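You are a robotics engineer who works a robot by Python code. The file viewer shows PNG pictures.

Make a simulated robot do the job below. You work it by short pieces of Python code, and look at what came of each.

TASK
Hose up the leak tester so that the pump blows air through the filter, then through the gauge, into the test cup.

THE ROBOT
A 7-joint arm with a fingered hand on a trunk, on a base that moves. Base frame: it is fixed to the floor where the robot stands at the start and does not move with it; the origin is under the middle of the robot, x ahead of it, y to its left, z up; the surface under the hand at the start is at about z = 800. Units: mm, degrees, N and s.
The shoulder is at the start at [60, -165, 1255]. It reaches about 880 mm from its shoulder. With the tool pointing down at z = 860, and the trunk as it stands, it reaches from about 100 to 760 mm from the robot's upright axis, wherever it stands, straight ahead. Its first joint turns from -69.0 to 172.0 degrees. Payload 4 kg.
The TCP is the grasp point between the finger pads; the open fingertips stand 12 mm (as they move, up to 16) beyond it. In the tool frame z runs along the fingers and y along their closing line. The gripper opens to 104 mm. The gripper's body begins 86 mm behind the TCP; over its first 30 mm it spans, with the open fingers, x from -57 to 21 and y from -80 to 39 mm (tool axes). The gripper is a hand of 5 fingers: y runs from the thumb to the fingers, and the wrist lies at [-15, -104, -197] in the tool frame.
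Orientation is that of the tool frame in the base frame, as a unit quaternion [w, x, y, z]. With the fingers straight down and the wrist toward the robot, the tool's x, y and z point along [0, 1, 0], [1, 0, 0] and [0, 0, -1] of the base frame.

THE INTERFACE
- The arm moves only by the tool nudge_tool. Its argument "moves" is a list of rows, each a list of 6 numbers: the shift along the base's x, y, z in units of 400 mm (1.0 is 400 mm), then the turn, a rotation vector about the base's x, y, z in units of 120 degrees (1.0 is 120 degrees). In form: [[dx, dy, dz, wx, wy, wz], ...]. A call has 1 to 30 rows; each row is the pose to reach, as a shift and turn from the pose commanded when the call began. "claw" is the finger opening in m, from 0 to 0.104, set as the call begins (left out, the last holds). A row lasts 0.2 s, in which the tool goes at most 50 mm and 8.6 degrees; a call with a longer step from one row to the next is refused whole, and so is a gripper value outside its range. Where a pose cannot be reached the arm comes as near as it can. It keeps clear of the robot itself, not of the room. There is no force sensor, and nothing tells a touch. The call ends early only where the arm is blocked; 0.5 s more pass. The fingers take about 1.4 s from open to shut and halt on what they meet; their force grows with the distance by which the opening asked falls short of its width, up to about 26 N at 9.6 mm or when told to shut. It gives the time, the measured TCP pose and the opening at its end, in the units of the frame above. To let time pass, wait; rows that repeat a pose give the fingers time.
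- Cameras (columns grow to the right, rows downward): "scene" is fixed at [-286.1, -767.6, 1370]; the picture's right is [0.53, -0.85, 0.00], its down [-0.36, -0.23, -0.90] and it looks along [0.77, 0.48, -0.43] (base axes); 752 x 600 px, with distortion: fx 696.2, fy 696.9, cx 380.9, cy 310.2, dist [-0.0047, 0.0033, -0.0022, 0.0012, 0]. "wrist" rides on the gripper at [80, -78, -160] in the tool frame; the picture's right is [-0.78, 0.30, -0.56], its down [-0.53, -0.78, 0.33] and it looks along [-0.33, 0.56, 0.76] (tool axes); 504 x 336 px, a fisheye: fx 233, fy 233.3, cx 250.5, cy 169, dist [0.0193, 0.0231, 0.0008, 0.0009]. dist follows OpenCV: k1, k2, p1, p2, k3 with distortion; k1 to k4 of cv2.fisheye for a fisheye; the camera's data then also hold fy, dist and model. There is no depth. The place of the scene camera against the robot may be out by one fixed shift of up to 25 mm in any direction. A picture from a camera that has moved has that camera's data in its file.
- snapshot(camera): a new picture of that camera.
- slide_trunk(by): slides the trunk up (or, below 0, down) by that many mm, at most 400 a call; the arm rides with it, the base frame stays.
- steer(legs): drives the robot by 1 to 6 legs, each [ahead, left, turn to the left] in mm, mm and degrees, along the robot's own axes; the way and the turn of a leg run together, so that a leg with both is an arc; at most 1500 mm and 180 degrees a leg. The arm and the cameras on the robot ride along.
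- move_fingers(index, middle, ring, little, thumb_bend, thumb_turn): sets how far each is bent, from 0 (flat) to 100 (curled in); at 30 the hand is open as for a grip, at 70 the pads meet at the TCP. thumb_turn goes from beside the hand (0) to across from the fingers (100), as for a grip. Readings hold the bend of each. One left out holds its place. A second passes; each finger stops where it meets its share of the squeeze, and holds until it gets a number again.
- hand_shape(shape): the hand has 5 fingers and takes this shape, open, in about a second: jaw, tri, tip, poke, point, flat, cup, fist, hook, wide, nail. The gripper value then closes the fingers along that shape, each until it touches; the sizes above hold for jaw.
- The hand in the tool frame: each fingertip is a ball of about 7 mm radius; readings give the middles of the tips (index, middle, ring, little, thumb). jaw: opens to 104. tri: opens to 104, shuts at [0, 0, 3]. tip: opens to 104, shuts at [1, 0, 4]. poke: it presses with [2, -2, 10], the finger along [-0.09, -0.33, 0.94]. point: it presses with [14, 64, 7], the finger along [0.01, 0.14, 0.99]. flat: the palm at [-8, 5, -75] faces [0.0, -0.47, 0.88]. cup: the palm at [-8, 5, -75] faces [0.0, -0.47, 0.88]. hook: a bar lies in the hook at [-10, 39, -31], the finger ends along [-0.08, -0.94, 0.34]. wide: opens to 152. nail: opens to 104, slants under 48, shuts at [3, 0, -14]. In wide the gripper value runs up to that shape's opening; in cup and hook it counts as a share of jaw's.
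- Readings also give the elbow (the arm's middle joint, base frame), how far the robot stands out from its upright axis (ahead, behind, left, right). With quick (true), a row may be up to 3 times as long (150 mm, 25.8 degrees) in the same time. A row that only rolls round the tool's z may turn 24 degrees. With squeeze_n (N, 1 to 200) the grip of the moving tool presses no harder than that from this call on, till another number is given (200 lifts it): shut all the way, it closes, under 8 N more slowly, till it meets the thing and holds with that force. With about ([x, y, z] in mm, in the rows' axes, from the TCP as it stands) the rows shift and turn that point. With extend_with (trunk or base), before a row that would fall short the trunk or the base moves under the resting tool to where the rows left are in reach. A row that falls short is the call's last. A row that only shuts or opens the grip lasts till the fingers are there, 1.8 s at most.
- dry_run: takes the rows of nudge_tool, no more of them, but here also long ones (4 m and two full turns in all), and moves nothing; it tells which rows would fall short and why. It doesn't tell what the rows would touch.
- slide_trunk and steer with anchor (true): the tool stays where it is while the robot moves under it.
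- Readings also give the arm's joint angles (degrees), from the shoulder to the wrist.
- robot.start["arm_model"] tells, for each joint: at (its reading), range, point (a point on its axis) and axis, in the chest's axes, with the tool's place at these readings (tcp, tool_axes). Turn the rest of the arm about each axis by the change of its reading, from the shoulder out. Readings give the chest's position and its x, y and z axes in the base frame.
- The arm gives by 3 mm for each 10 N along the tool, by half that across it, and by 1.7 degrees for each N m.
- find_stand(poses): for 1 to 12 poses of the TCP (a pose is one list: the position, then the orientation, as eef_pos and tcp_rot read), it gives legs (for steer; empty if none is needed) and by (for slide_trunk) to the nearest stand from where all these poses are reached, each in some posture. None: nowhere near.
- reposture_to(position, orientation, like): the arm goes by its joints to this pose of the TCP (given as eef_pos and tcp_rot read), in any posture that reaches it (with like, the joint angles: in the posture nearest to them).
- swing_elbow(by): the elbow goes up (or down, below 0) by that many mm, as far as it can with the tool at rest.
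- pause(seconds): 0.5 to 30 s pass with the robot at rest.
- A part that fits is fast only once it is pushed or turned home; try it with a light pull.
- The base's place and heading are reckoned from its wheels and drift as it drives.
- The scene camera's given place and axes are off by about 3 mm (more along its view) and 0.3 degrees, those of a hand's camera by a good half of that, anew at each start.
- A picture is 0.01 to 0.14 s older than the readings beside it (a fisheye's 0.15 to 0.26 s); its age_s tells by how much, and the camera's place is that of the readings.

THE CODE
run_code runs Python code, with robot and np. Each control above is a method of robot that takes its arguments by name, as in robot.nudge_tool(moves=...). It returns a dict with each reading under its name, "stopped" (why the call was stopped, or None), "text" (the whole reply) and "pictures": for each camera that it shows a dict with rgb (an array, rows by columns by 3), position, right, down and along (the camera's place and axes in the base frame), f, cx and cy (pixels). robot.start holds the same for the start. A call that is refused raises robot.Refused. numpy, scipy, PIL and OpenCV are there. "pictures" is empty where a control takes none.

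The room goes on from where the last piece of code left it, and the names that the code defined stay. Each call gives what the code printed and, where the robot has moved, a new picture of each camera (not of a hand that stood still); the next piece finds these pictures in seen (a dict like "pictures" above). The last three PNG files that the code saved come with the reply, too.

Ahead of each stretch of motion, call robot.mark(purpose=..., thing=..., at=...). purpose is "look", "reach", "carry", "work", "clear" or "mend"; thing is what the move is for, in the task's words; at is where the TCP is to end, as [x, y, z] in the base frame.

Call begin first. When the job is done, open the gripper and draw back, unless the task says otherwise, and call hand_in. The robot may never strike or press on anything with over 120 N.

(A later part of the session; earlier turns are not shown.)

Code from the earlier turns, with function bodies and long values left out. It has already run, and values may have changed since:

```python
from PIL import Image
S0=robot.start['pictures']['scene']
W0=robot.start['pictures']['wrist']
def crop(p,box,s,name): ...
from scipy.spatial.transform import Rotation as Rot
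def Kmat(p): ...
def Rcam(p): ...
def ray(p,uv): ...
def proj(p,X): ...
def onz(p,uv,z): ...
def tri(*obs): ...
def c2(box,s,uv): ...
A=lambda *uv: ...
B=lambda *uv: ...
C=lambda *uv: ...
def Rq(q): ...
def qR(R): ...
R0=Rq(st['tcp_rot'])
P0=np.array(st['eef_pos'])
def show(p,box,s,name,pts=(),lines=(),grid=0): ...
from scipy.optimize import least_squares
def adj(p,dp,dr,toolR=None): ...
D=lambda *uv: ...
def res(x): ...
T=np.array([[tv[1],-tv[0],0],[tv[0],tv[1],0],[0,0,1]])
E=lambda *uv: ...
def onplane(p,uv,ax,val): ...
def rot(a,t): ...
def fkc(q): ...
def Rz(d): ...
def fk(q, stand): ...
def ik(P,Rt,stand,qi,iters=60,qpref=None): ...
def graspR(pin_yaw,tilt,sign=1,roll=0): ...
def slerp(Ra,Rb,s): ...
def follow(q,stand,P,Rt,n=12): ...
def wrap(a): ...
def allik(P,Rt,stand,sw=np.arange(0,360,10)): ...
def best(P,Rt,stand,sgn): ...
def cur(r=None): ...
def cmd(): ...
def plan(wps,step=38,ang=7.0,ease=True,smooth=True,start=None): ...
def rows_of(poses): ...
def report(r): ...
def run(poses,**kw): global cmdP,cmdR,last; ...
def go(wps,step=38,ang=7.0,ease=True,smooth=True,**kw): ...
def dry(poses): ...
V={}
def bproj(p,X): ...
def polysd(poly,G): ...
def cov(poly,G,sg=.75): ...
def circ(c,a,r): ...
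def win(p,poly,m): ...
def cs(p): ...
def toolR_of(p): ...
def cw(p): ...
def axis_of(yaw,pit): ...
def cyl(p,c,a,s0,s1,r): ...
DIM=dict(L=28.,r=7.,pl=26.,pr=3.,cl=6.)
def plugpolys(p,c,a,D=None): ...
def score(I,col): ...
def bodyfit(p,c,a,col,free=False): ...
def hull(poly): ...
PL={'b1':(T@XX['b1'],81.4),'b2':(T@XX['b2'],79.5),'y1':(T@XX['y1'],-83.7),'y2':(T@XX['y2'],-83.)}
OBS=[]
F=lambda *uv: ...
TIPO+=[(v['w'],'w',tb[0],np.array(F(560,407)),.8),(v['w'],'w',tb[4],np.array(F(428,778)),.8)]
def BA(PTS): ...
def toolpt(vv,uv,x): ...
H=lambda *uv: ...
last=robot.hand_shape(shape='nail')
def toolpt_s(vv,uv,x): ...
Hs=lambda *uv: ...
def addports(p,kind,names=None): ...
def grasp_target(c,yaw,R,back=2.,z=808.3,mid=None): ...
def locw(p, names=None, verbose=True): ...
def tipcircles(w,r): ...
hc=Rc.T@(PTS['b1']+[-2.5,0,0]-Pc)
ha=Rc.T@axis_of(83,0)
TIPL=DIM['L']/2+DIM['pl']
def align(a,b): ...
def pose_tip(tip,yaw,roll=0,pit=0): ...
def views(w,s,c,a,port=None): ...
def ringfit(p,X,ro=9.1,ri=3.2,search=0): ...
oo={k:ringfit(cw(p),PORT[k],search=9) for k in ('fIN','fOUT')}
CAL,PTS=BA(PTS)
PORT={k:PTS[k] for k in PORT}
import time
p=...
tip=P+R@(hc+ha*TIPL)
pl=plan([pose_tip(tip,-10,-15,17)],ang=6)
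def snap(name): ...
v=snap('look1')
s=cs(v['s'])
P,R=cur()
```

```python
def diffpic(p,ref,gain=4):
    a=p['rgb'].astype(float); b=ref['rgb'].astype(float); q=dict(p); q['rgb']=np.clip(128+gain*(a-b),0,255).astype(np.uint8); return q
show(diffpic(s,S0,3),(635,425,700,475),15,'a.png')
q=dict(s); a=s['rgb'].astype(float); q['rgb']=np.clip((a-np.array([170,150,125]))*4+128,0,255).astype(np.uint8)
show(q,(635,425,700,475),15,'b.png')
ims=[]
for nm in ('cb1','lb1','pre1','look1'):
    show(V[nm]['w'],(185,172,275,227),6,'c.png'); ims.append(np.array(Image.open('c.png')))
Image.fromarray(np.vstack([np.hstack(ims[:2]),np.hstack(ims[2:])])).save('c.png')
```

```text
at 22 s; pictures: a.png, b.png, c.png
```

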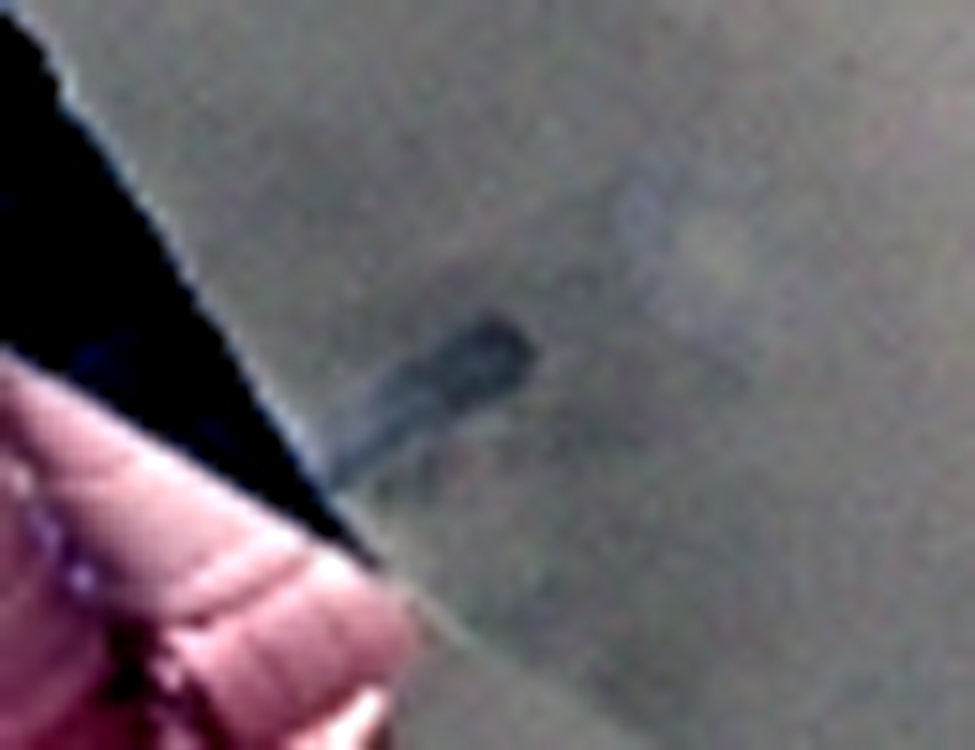

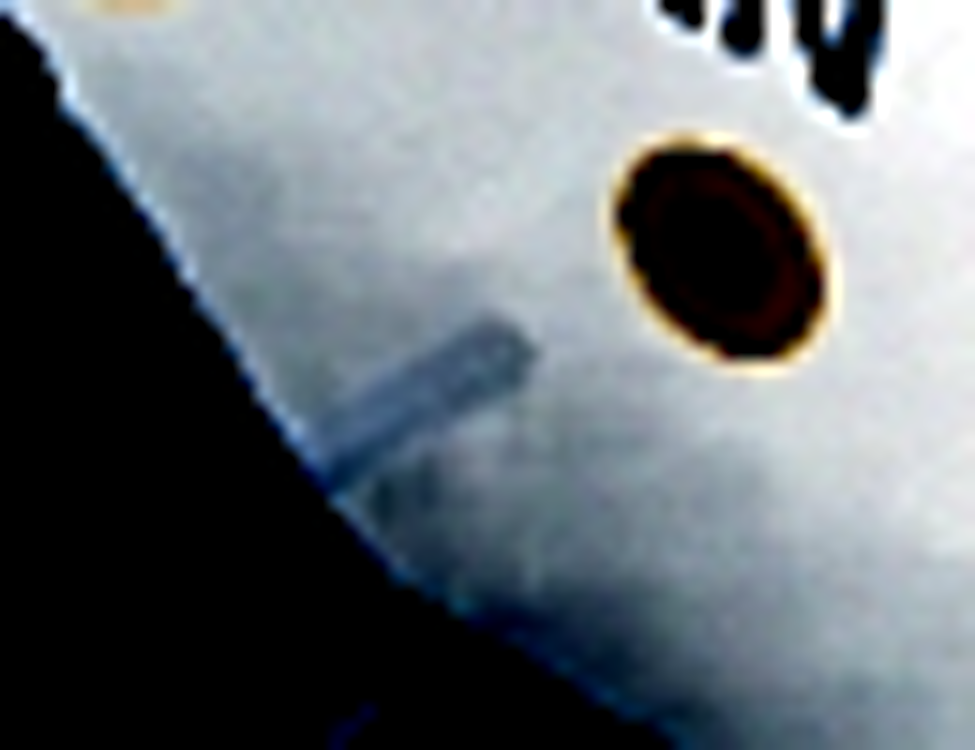

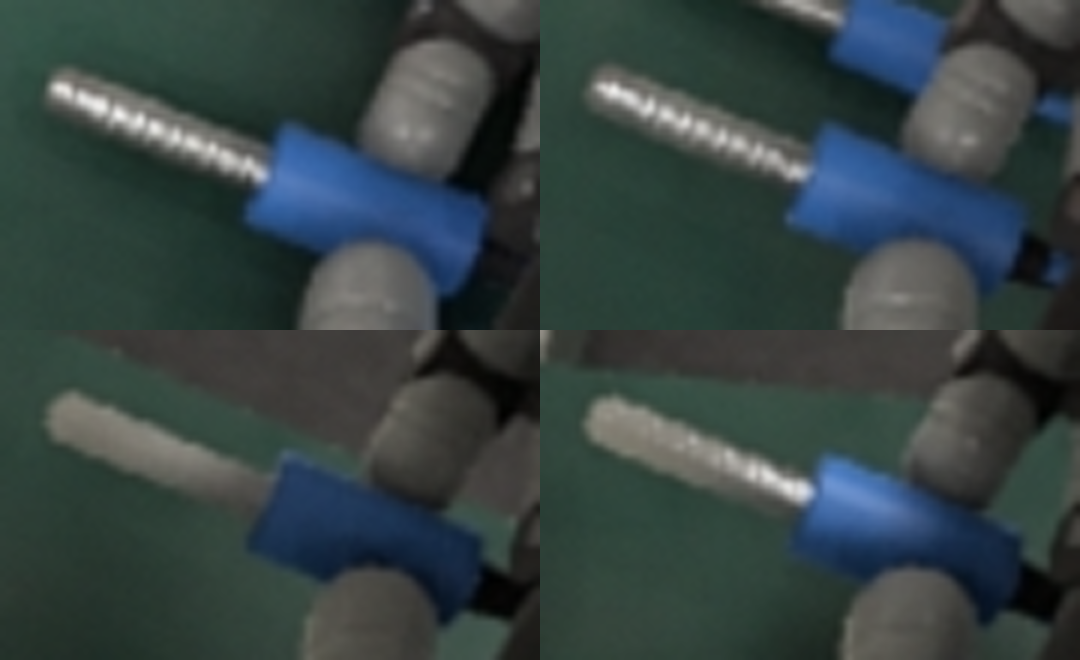

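```python
for k in ('fIN','fOUT'): OBS.append((v['w'],'w',k,ringfit(cw(v['w']),PORT[k],search=8)))
def BA(PTS):
    nm=list(PTS); pics=[]
    for o in OBS:
        if o[1]=='w' and not any(o[0] is q for q in pics): pics.append(o[0])
    def cam(p,kind,x):
        if kind=='s': return adj(p,x[:3],x[3:6])
        q=adj(p,x[6:9],x[9:12],toolR_of(p)); i=[j for j,z in enumerate(pics) if z is p][0]
        return adj(q,x[12+6*i:15+6*i],x[15+6*i:18+6*i])
    n0=12+6*len(pics); grp={}
    for p,kind,k,uv in OBS: grp.setdefault(id(p),[p,kind,[],[],[]]); g=grp[id(p)]; g[2].append(nm.index(k)); g[3].append(uv); g[4].append([.2 if k in PORT else .45])
    def res(x):
        X=x[n0:].reshape(-1,3); r=[x[:3]/15,x[3:6]/.25,x[6:9]/1.3,x[9:12]/.17,(x[12:n0].reshape(-1,6)/[.6,.6,.6,.13,.13,.13]).ravel()]
        for p,kind,ii,uv,sg in grp.values(): r.append(((bproj(cam(p,kind,x),X[ii])-np.array(uv))/np.array(sg)).ravel())
        for p,kind,Xt,uv,sg in TIPO: r.append((proj(adj(p,x[:3],x[3:6]) if kind=='s' else adj(p,x[6:9],x[9:12],toolR_of(p)),Xt)-uv)/(sg*1.7))
        for g in (list(PORT),list(PL)):
            z=np.array([X[nm.index(k),2] for k in g]); r.append((z-z.mean())/.15)
        return np.concatenate(r)
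    so=least_squares(res,np.r_[CAL,np.zeros(n0-12),np.array([PTS[k] for k in nm]).ravel()],loss='soft_l1',f_scale=2)
    print('cost',so.cost,len(so.fun)); print(np.round(so.x[:12],2).tolist()); print(np.round(so.x[12:n0].reshape(-1,6),1))
    return so.x[:12],dict(zip(nm,so.x[n0:].reshape(-1,3)))
CAL,PTS=BA(PTS); PORT={k:PTS[k] for k in PORT}
for k in PTS: print(k,PTS[k])
ZP=PTS['y1'][2]
def locw(p,names=None,verbose=True,search=6):
    w=cw(p); ob=[]
    for k in (names or PORT):
        uv=bproj(w,PORT[k])
        if 12<uv[0]<492 and 12<uv[1]<324 and np.hypot(uv[0]-250,uv[1]-169)<245: ob.append((k,ringfit(w,PORT[k],search=search)))
    if not ob: return w
    f=lambda x:np.r_[np.concatenate([(bproj(adj(w,x[:3],x[3:]),PORT[k])-o)/.2 for k,o in ob]),x[:3]/.7,x[3:]/.14]
    so=least_squares(f,np.zeros(6),loss='soft_l1',f_scale=2)
    if verbose: print('loc',[k for k,_ in ob],(T@so.x[:3]).round(2).tolist(),(T@so.x[3:]).round(2).tolist(),round(so.cost,1))
    return adj(w,so.x[:3],so.x[3:])
MOUNT=np.array([80.5,-78.4,-160.7])
def toolpose(w):   # tool pose in bench axes from a (refined) wrist camera
    Rt=Rcam(w).T@(Rcam(cw(W0))@R0); return T@(np.array(w['position'])-Rt@(MOUNT+CAL[6:9])),T@Rt
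def plugfit(w,mk,x0,col,front=True):
    # mk(x)->(centre,axis); fits pin (grey on green) and body (colour)
    x=np.array(x0,float)
    for m in (5,3,3):
        c,a=mk(x); h=DIM['L']/2
        G1,I1=win(w,cyl(w,c,a,h+5,h+DIM['pl'],3),m); s1=I1[:,1]-I1[:,0]
        G2,I2=win(w,cyl(w,c,a,h-6 if front else -h,h,7),m); s2=score(I2,col); lo,hi=np.percentile(s2,[15,75]); s2=np.clip((s2-lo)/(hi-lo),0,1)
        if col!='b':
            k=polysd(cyl(w,c,a,h,h+9,3),G2)>1; G2=G2[k]; s2=s2[k]
        def f(x):
            c,a=mk(x); B_,P_,_=plugpolys(w,c,a); cp=cov(P_,G1,.9); g=(G1-G1.mean(0))/20
            M=np.c_[cp,1-cp,(1-cp)[:,None]*g]; co=np.linalg.lstsq(M,s1,rcond=None)[0]
            return np.r_[(M@co-s1)/max(abs(co[1]-co[0]),10),cov(B_,G2,.9)-s2]
        x=least_squares(f,x,loss='soft_l1',f_scale=.2).x
    return x
def ontable(w,c,yaw,col,front=True):
    x=plugfit(w,lambda x:(np.array([x[0],x[1],ZP]),axis_of(x[2],0)),[c[0],c[1],yaw],col,front); return np.array([x[0],x[1],ZP]),x[2]
wc=locw(V['cb1']['w']); c,yw=ontable(wc,PTS['b1']+[-2.5,0,0],83,'b'); Pt,Rt=toolpose(wc); print(c,yw,Pt)
hc=Rt.T@(c-Pt); ha=Rt.T@axis_of(yw,0); print(hc,ha.round(3).tolist())
show(wc,(185,172,275,227),11,'c.png',lines=[hull(z) for z in plugpolys(wc,c,axis_of(yw,0))])
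w=locw(v['w']); s=cs(v['s']); P,R=toolpose(w); print(P,cur()[0])
def stretch(p,X,k=4):
    q=dict(p); uv=bproj(p,X).round().astype(int); a=p['rgb'].astype(float); m=np.median(a[uv[1]-6:uv[1]+7,uv[0]-6:uv[0]+7].reshape(-1,3),0)
    q['rgb']=np.clip((a-m)*k+150,0,255).astype(np.uint8); return q
views(w,stretch(s,P+R@(hc+ha*40)),P+R@hc,R@ha,'fIN')
```

```text
cost 36.81179746643413 275
[1.29, 2.98, -18.7, 0.05, -0.21, 0.26, -1.2, 1.03, -0.45, -0.12, -0.05, 0.19]
[[-0.2 -0.2  0.3 -0.1 -0.   0. ]
 [ 0.6 -0.   0.   0.  -0.   0.1]
 [ 0.  -0.   0.1  0.  -0.  -0. ]
 [ 0.2  0.8 -0.4  0.1  0.1 -0. ]
 [-0.6 -0.5  0.3  0.  -0.  -0.2]
 [ 1.2  1.6 -0.2  0.1 -0.1  0. ]
 [ 0.3 -0.5  1.5 -0.3 -0.4 -0. ]
 [-0.6  0.5 -0.1  0.   0.1 -0.1]
 [ 0.2 -0.5 -1.   0.   0.2  0. ]
 [-0.8 -1.  -0.3 -0.1  0.1  0.1]]
gIN [743.7  73.5 851.6]
gOUT [743.7  13.7 851.6]
pVAC [743.9 -74.2 851.6]
pOUT [ 744.  -134.1  851.6]
tIN [ 744.  -252.3  851.6]
fOUT [ 744.  -370.6  851.6]
fIN [ 743.8 -430.7  851.6]
b1 [ 522.4 -106.9  808.5]
b2 [ 566.5 -112.7  808.5]
y1 [436.9  69.6 808.6]
y2 [481.1  73.2 808.5]
loc ['pVAC', 'pOUT', 'tIN', 'fOUT', 'fIN'] [-0.82, 0.26, -0.08] [-0.02, 0.08, -0.12] 1.5
[ 520.4 -106.2  808.6] 83.33954867154765 [ 521.8 -108.1  793.9]
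[  6.2  -1.7 -13.4] [0.951, -0.034, 0.309]
loc ['fOUT', 'fIN'] [-0.29, -1.35, -0.32] [-0.09, 0.04, 0.09] 4.1
[ 680.1 -427.8  825.1] [ 680.  -426.1  826.5]
a.png box 160 150 9
b.png box 611 420 11
at 22 s; pictures: c.png, a.png, b.png
```

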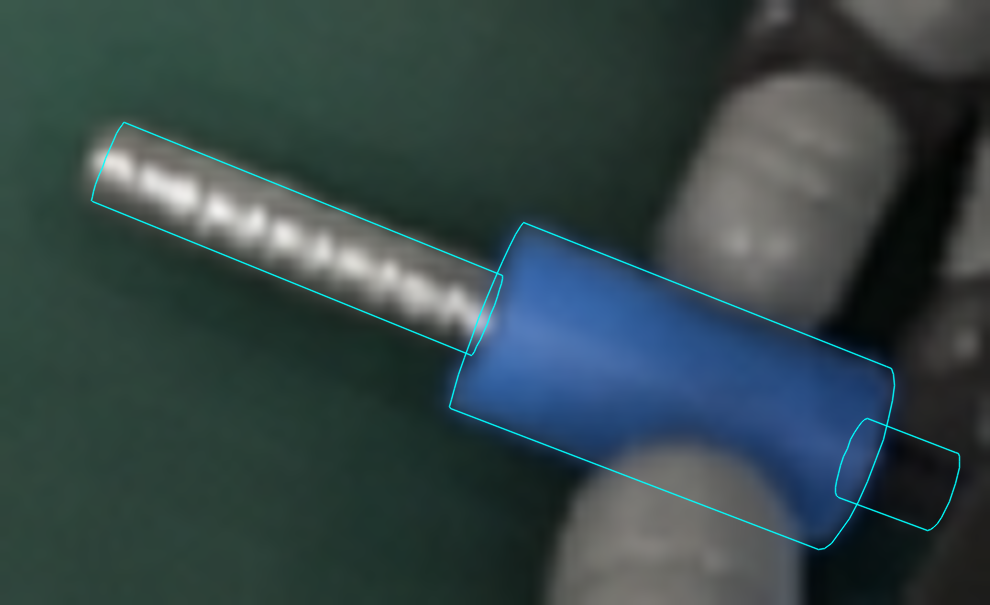

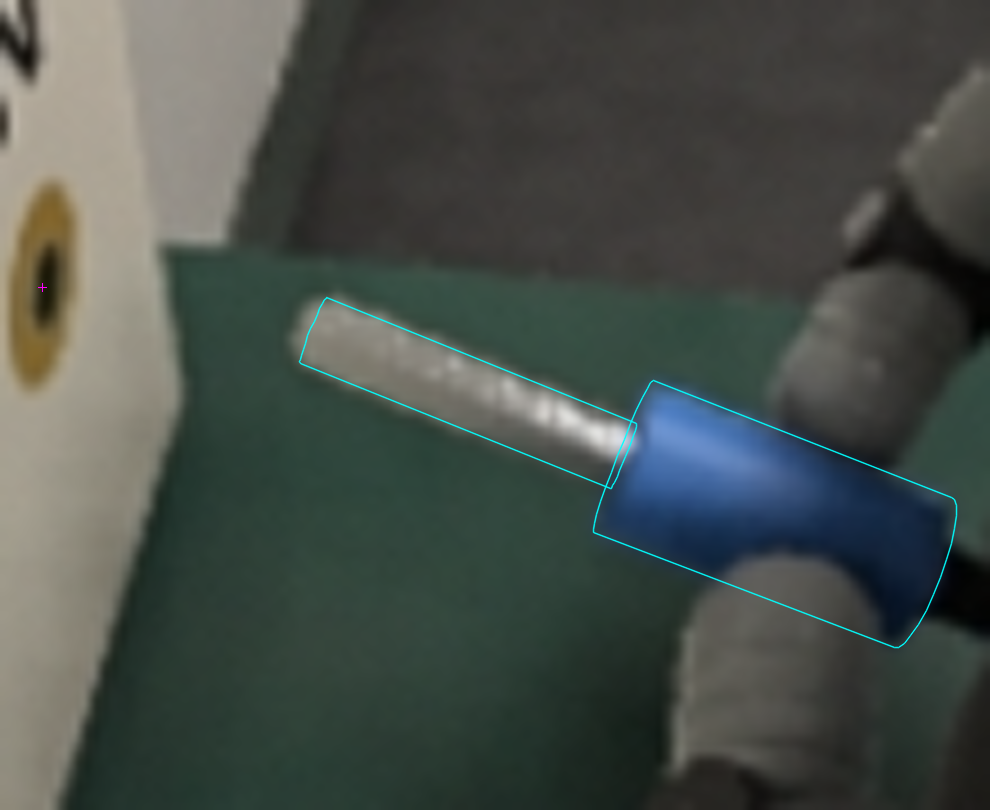

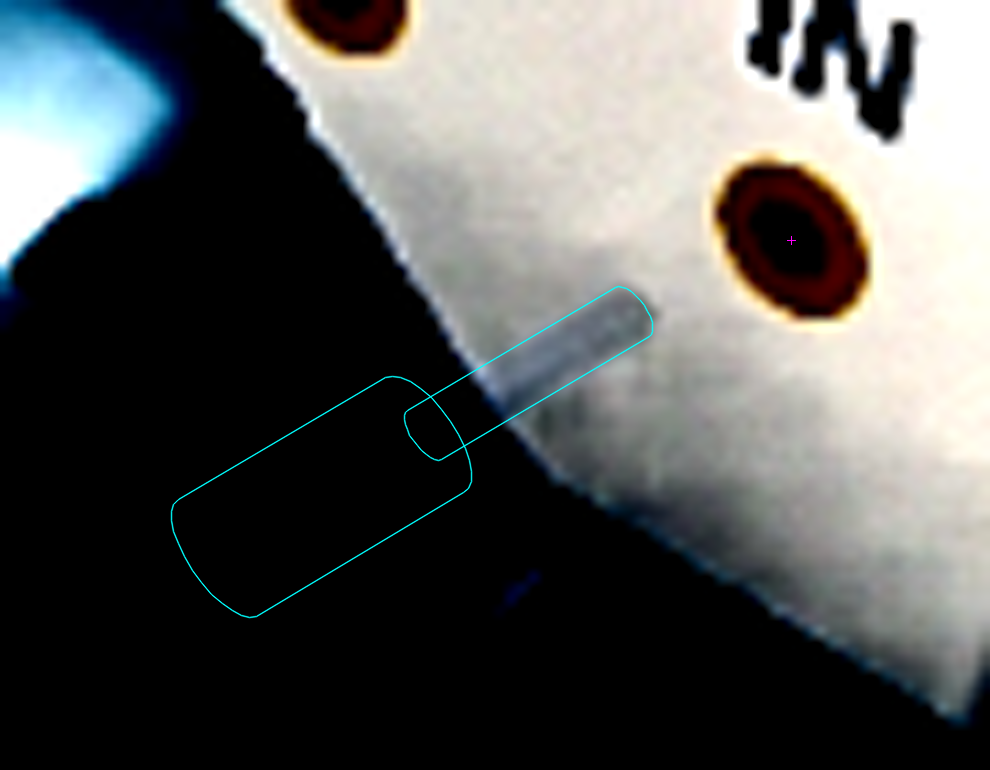

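```python
DIM['pl']=29.; TIPL=44.
robot.mark(purpose="carry",thing="blue hose plug to filter IN",at=list(T.T@pose_tip(PORT['fIN']+[30,0,0],0,-10)[0]))
def status(name,port,names,stretchk=3):
    global v,w,s,Pt,Rt
    v=snap(name); w=locw(v['w'],names); s=cs(v['s']); Pt,Rt=toolpose(w)
    tip=Pt+Rt@(hc+ha*TIPL); a=Rt@ha
    print('tip-port',(tip-PORT[port]).round(2).tolist(),'yaw,pitch',np.degrees([np.arctan2(a[1],a[0]),np.arcsin(a[2])]).round(2).tolist(),'true-cmd',Pt-cmd()[0],'read-cmd',cur()[0]-cmd()[0])
    views(w,stretch(s,Pt+Rt@(hc+ha*40),stretchk) if stretchk>1 else s,Pt+Rt@hc,Rt@ha,port)
    return tip-PORT[port]
e=P-cmd()[0]; print(e)
Pg,Rg=pose_tip(PORT['fIN']+[-6,0,0],0,-10)
r=go([(Pg-np.array([-1,0.5,0.5]),Rg)],step=12,ang=6)
d=status('at1','fIN',['fIN','fOUT'])
```

```text
[-1.6  0.2  0.3]
t 23.1 stopped None P [ 691.5 -435.   838.2] err [-1.5  0.3  1.2] rot err [0.5 0.1 0.1] gap 8.0
  q [54.2, 69.8, -86.1, 64.9, 37.8, -70.9, 140.4] elbow [ 354.6 -364.8 1173.6] tips [3.0, 10.3, -12.8] [1.8, -13.1, -15.1] base [3.2, -0.7, 0.1] 1251.0
loc ['fIN', 'fOUT'] [-0.31, -0.05, 0.54] [-0.04, 0.02, -0.12] 1.4
tip-port [-6.39, -0.37, 0.33] yaw,pitch [-0.06, 0.03] true-cmd [-1.4  0.3  0.8] read-cmd [-1.5  0.3  1.2]
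a.png box 160 150 9
b.png box 624 413 11
at 23 s; pictures: scene, wrist, a.png, b.png
```

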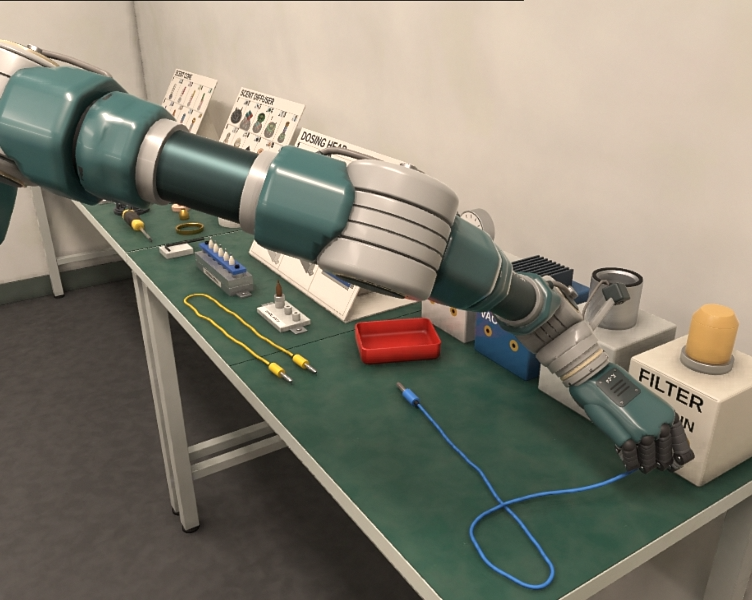

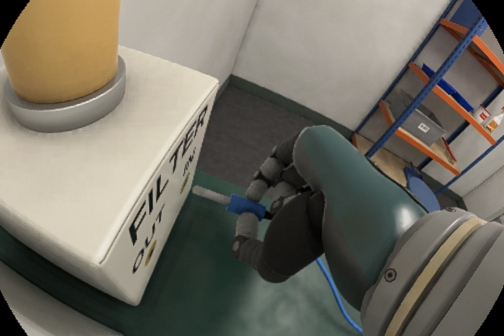

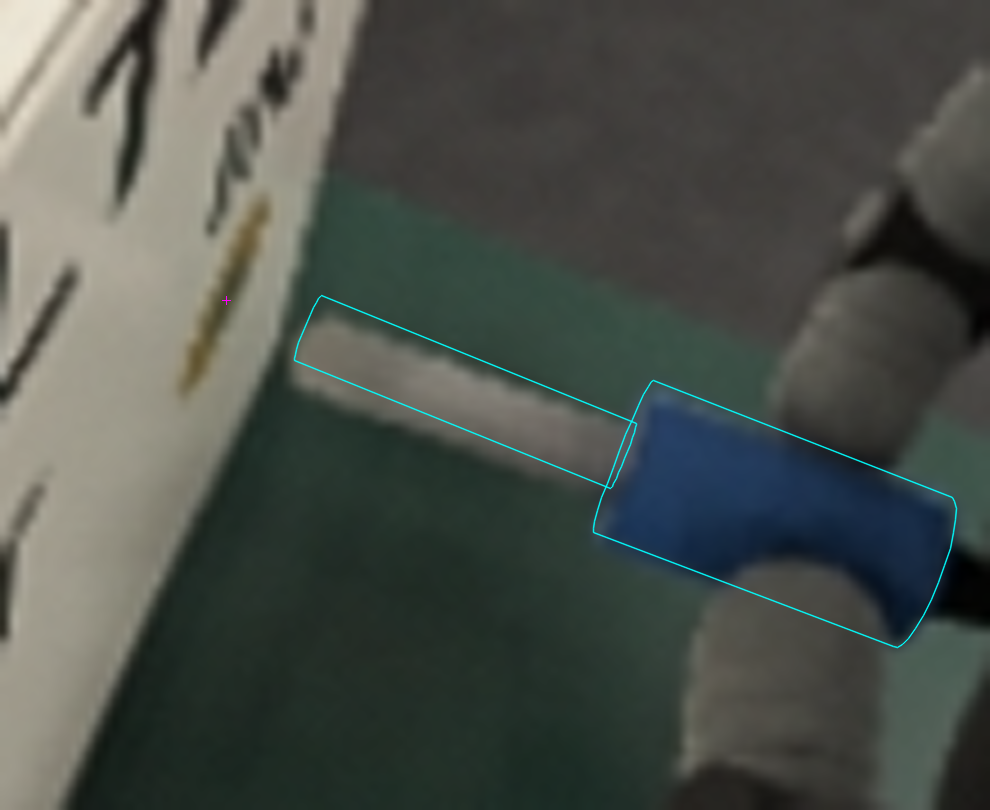

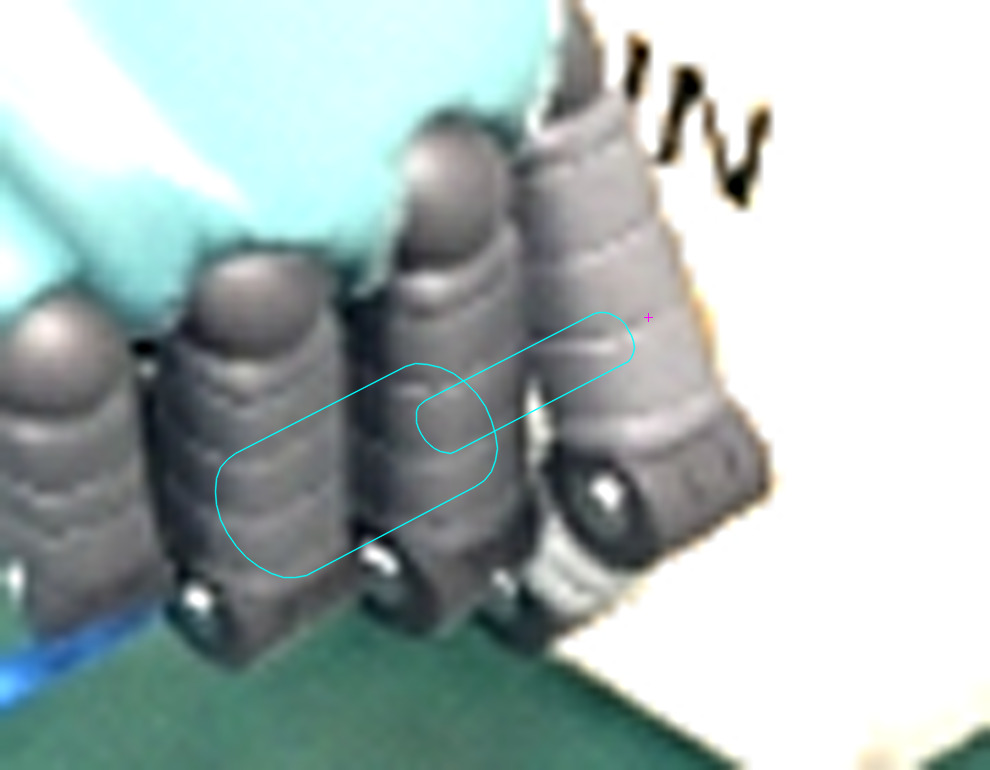

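```python
def refit(col,w_=None,free_x=True):
    global hc,ha
    w_=w_ or w; P_,R_=toolpose(w_); Y=np.array([0,1.,0]); h0,a0=hc.copy(),ha.copy()
    def mk(x):
        a=a0+Y*np.radians(x[2]); a/=np.linalg.norm(a); return P_+R_@(h0+a0*x[0]+Y*x[1]),R_@a
    x=plugfit(w_,mk,[0,0,0],col); c,a=mk(x); hc=R_.T@(c-P_); ha=R_.T@a; print('refit',x.round(2).tolist(),hc,ha.round(3).tolist())
    show(w_,(170,165,275,230),10,'c.png',lines=[hull(z) for z in plugpolys(w_,c,a)])
def aim(port,du):
    # command that puts the pin point at du along the port's axis, square to the face
    Pc,Rc=cmd(); A_=align(Rt@ha,np.array([1.,0,0])); Rn=A_@Rt; Pn=PORT[port]+[du,0,0]-Rn@(hc+ha*TIPL)
    return Pc+(Pn-Pt),A_@Rc
refit('b'); print(Pt+Rt@(hc+ha*TIPL)-PORT['fIN'])
```

```text
refit [-0.72, -0.35, -2.01] [  5.5  -2.  -13.7] [0.949, -0.069, 0.308]
[-7.1  1.5  0. ]
at 23 s; pictures: c.png
```

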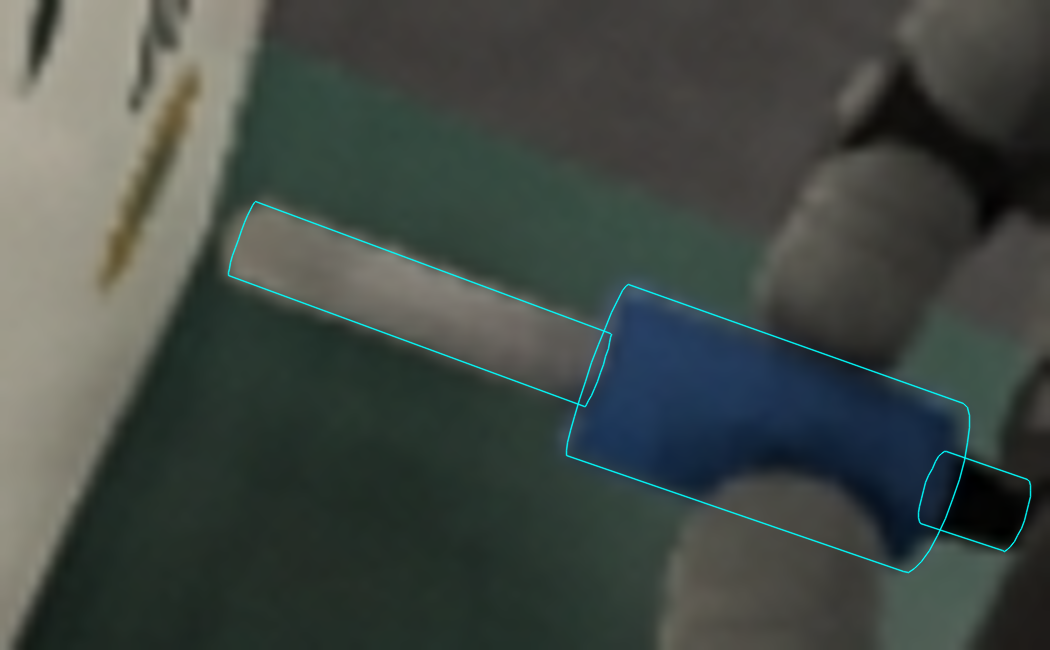

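```python
robot.mark(purpose="work",thing="blue hose plug into filter IN",at=list(T.T@aim('fIN',30)[0]))
r=run([aim('fIN',d_) for d_ in (-5,-3,-1,1,3.5,6)])
d=status('in1','fIN',['fIN','fOUT'],1)
```

```text
t 24.6 stopped None P [ 706.9 -434.8  837.3] err [0.9 0.5 0.6] rot err [ 0.2  0.2 -0.3] gap 7.9
  q [55.0, 66.5, -85.2, 59.2, 38.5, -71.3, 138.9] elbow [ 364.8 -347.8 1166.6] tips [3.0, 10.3, -12.8] [1.2, -12.7, -14.6] base [3.2, -0.7, 0.1] 1251.0
loc ['fIN', 'fOUT'] [-0.01, 0.37, 3.17] [-0.09, -0.01, -0.14] 9.7
tip-port [6.55, -0.61, 3.0] yaw,pitch [-0.28, -0.1] true-cmd [-0.9 -0.1  3.9] read-cmd [0.9 0.5 0.6]
a.png box 161 152 9
b.png box 632 408 11
at 25 s; pictures: scene, wrist, a.png, b.png
```

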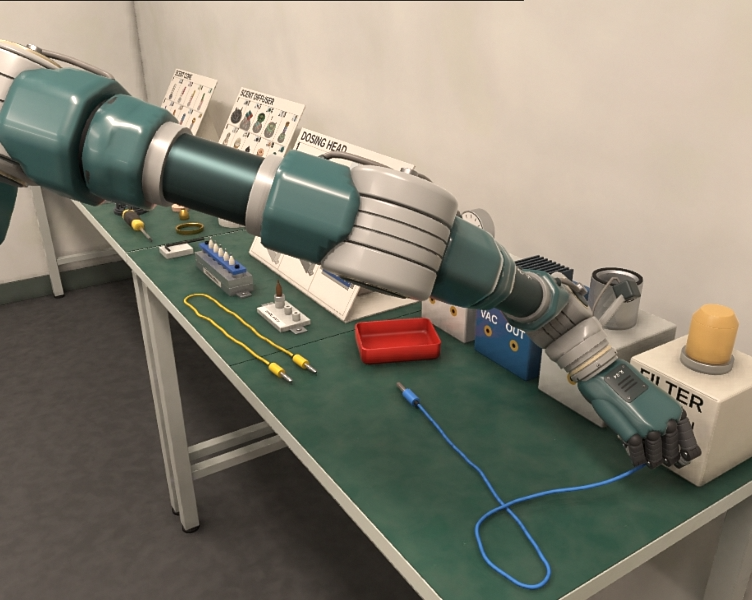

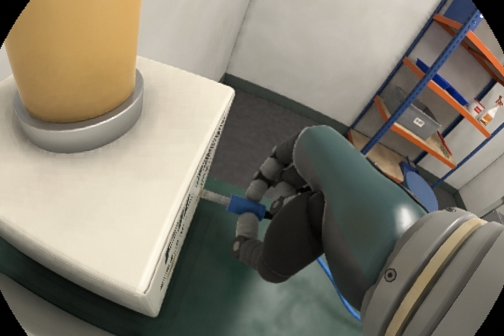

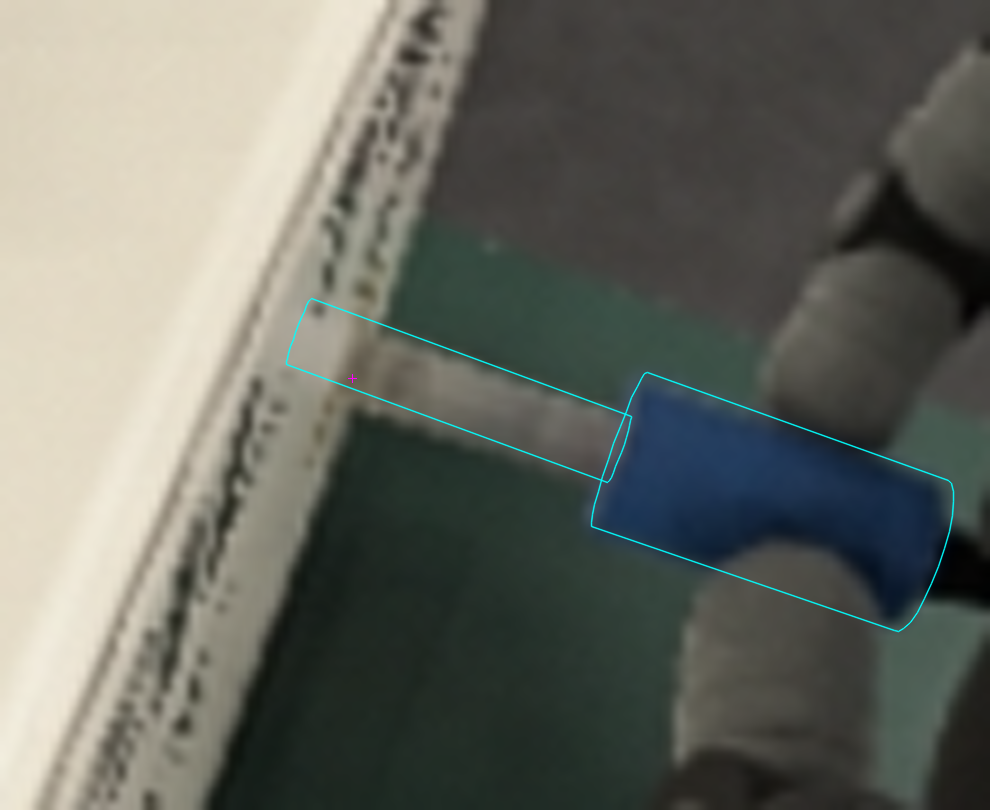

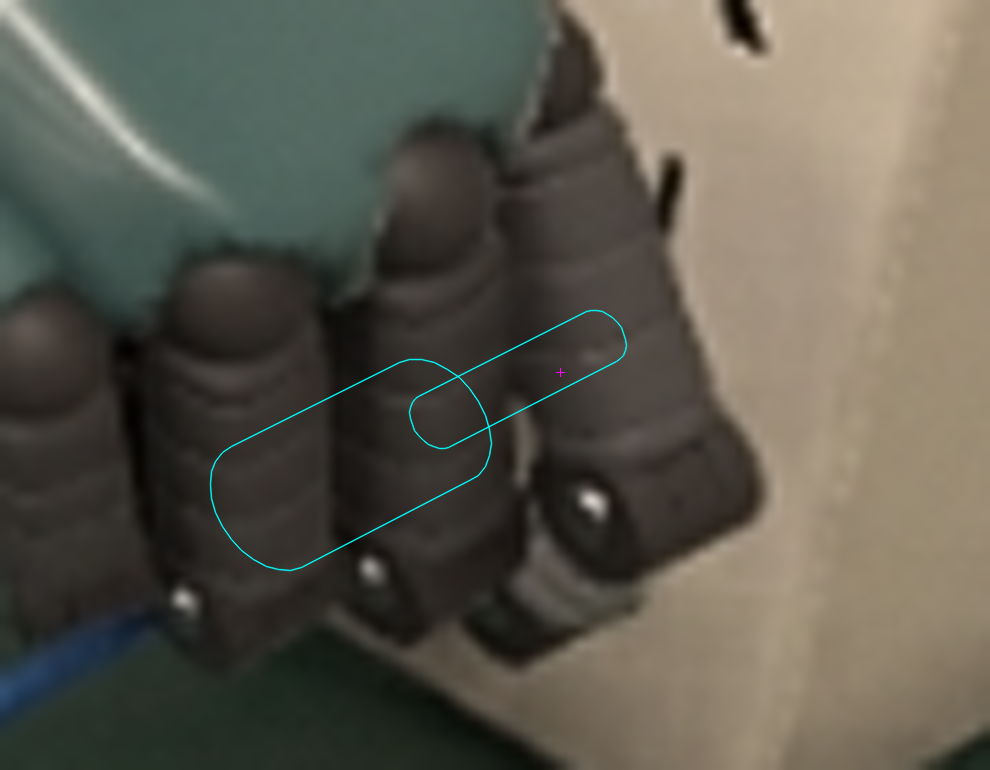

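```python
P,R=cmd()
r=run([(P+[d_,0,0],R) for d_ in (4,8,12)])
r=run([(P+[d_,0,0],R) for d_ in (15,18,21,23.5,25)],squeeze_n=15)
def status2(name,port):
    global v,w,s,Pt,Rt
    v=snap(name); w=cw(v['w']); s=cs(v['s']); Pt,Rt=toolpose(w)
    print('model tip-port',(Pt+Rt@(hc+ha*TIPL)-PORT[port]).round(1).tolist(),'snap-cmd',Pt-cmd()[0],'read-cmd',cur()[0]-cmd()[0])
    views(w,s,Pt+Rt@hc,Rt@ha,port)
status2('home1','fIN')
```

```text
t 25.7 stopped None P [ 716.3 -434.9  837.9] err [-1.7  0.4  1.2] rot err [ 0.2  0.2 -0.3] gap 8.1
  q [55.6, 64.4, -84.8, 55.2, 38.7, -70.5, 136.9] elbow [ 371.  -340.7 1160.6] tips [3.0, 10.3, -12.8] [-0.9, -13.4, -14.6] base [3.1, -0.6, 0.1] 1253.0
t 26.9 stopped None P [ 726.8 -434.4  838.8] err [-4.2  0.9  2.1] rot err [ 0.3  0.3 -0.2] gap 6.7
  q [56.1, 62.1, -84.3, 50.7, 38.9, -69.3, 134.8] elbow [ 378.8 -327.9 1153.2] tips [3.0, 10.3, -12.8] [0.9, -12.7, -15.7] base [3.1, -0.6, 0.1] 1251.5
model tip-port [26.5, -0.2, 1.4] snap-cmd [-5.9  0.1  2.4] read-cmd [-4.2  0.9  2.1]
a.png box 161 152 9
b.png box 642 403 11
at 27 s; pictures: scene, wrist, a.png, b.png
```

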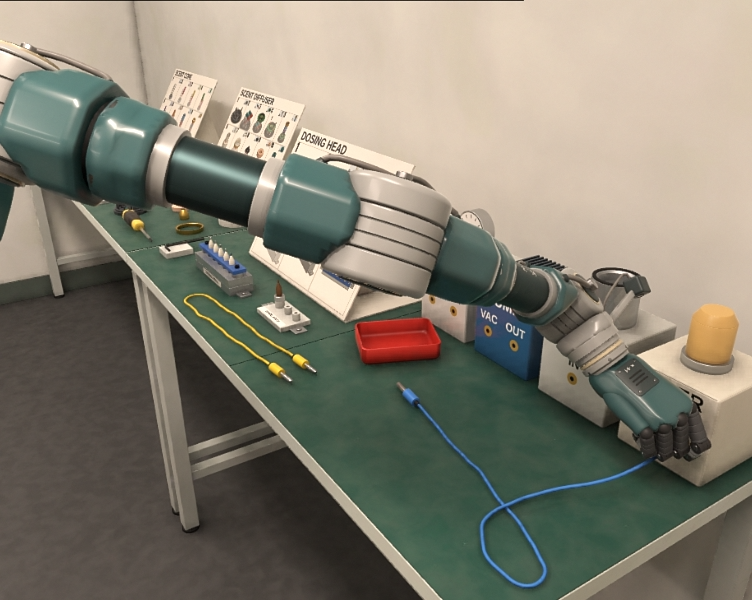

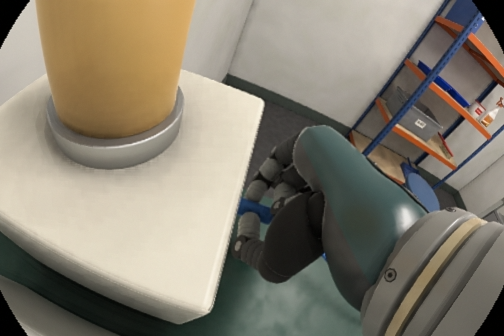

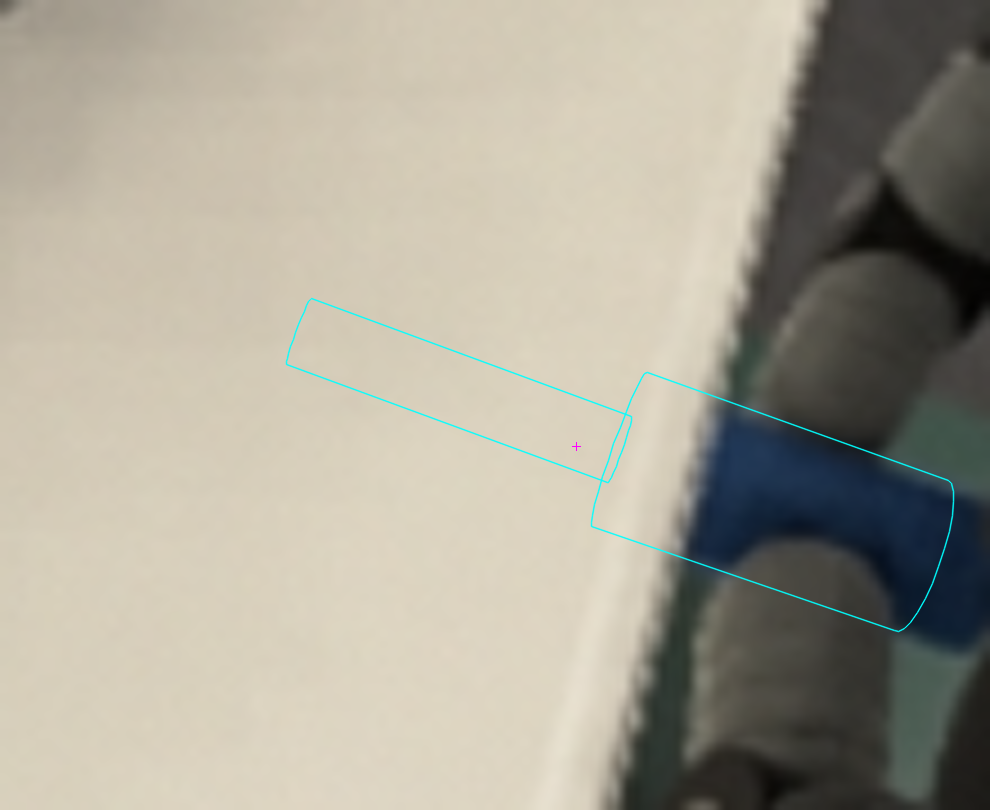

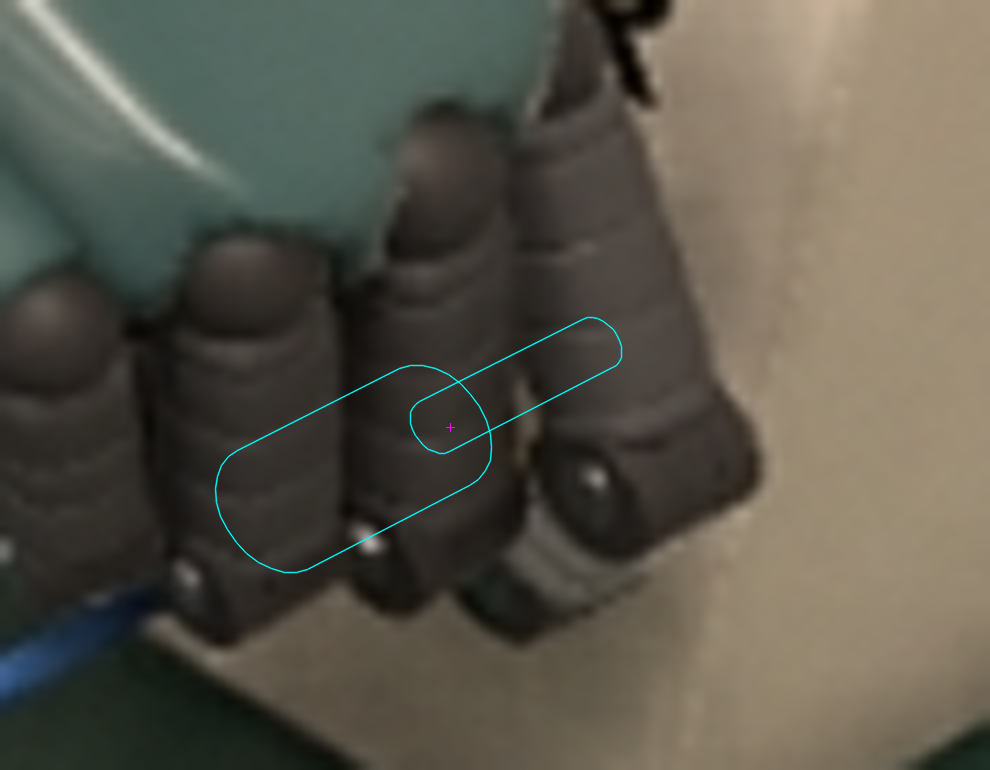

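```python
P,R=cmd()
r=run([(P+[d_,0,0],R) for d_ in (-3,-6,-9,-12)],squeeze_n=4)
status2('pull1','fIN')
ims=[]
for nm in ('in1','home1','pull1'):
    show(V[nm]['w'],(185,172,290,232),9,'c.png'); ims.append(np.array(Image.open('c.png')))
Image.fromarray(np.vstack(ims[1:])).save('b.png')
```

```text
t 28.2 stopped None P [ 720.8 -434.3  838.4] err [1.7 1.  1.7] rot err [ 0.4  0.3 -0.2] gap 6.7
  q [55.5, 64.1, -84.1, 54.5, 38.5, -70.4, 136.3] elbow [ 373.7 -339.9 1160.1] tips [3.0, 10.3, -12.8] [3.6, -12.3, -15.2] base [3.4, -0.9, 0.1] 1251.8
model tip-port [22.0, 1.1, -0.0] snap-cmd [1.5 1.4 1. ] read-cmd [1.7 1.  1.7]
a.png box 161 152 9
b.png box 638 405 11
at 28 s; pictures: scene, wrist, a.png, c.png, b.png
```

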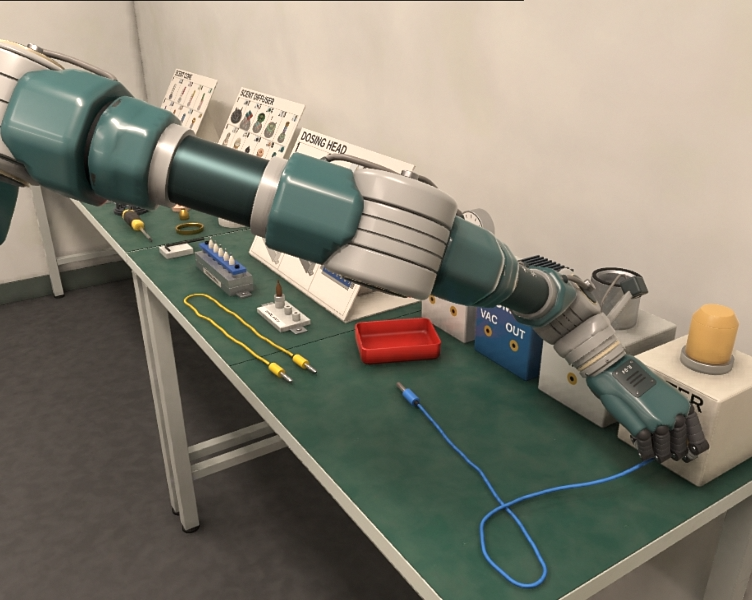

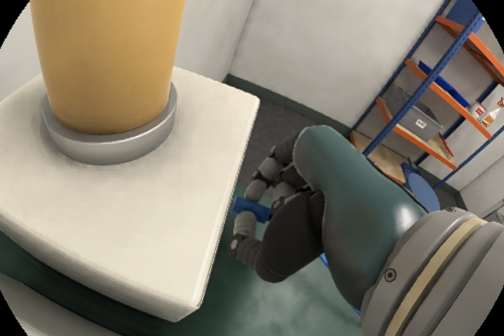

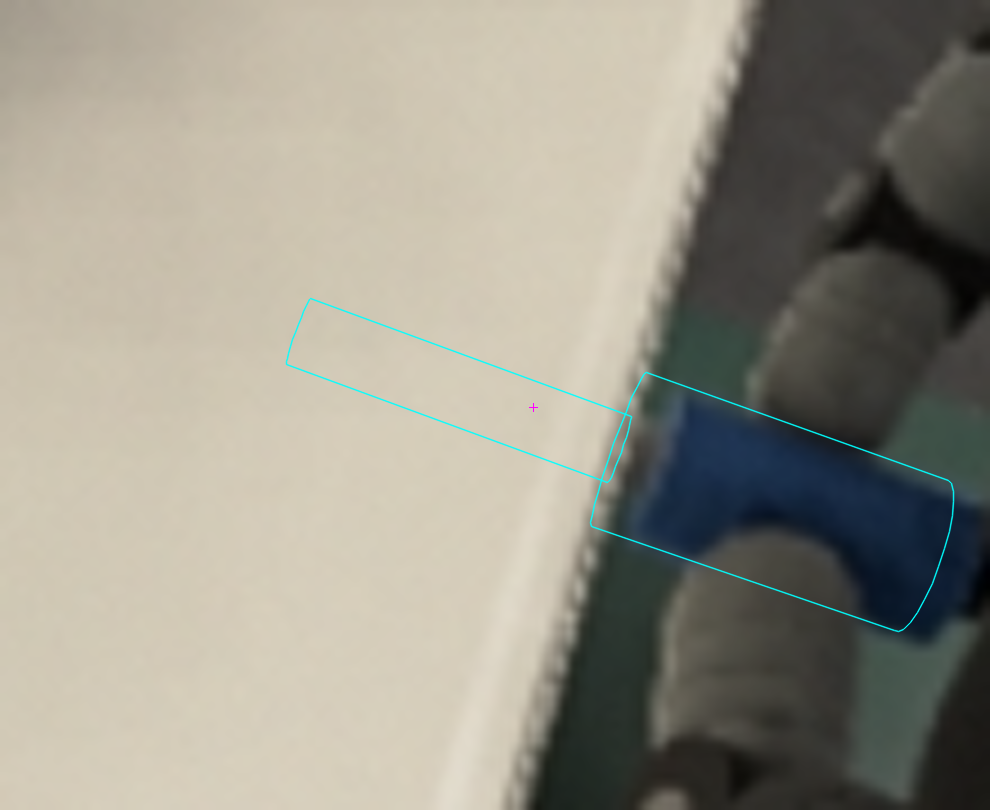

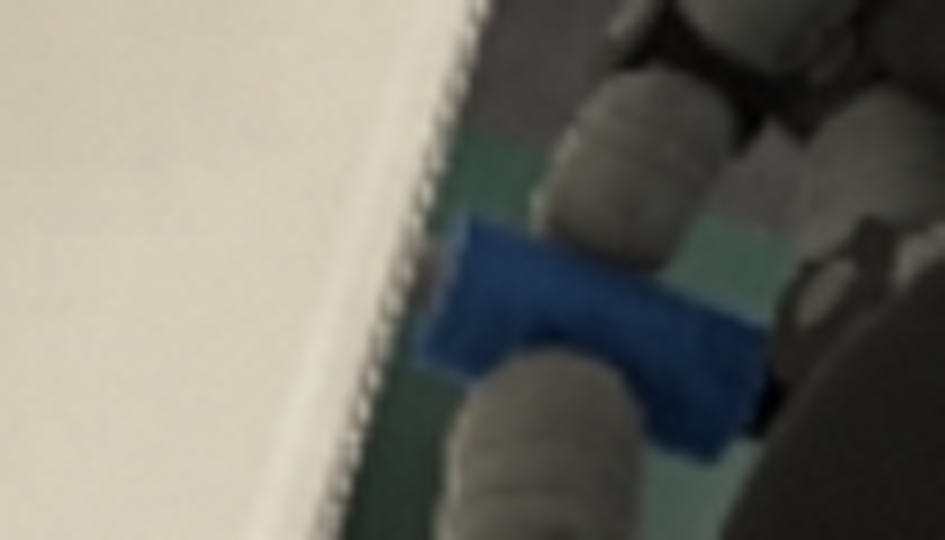

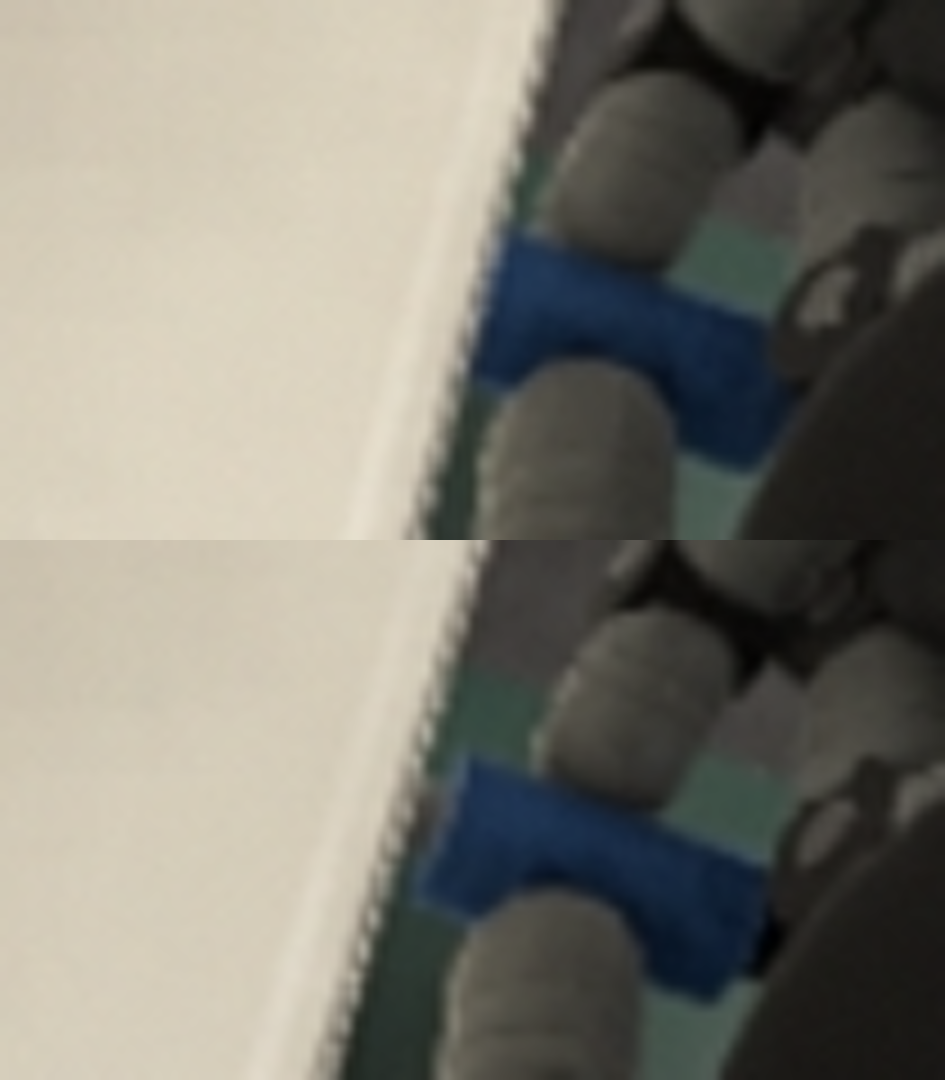

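```python
for nm in ('home1','pull1'): print(nm,ringfit(cs(V[nm]['s']),PORT['tIN'])-ringfit(cs(S0),PORT['tIN']))
P,R=cmd()
r=run([(P+[d_,0,0],R) for d_ in (3,5,8,11,14,16,18)],squeeze_n=200)
status2('home1b','fIN')
show(diffpic(v['s'],S0,2),(600,290,752,500),5,'b.png')
```

```text
home1 [0.1 0.1]
pull1 [0.1 0.1]
t 30.1 stopped None P [ 729.6 -434.7  838.5] err [-7.4  0.6  1.8] rot err [-0.   0.2 -0.4] gap 5.3
  q [56.5, 60.5, -85.1, 47.6, 39.4, -68.2, 134.0] elbow [ 383.6 -318.  1154.2] tips [3.4, 9.0, -12.2] [-1.6, -12.5, -16.6] base [3.1, -0.6, 0.1] 1253.7
model tip-port [32.0, -0.4, -0.2] snap-cmd [-6.4 -0.   0.7] read-cmd [-7.4  0.6  1.8]
a.png box 161 152 9
b.png box 644 403 11
at 30 s; pictures: scene, wrist, a.png, b.png
```

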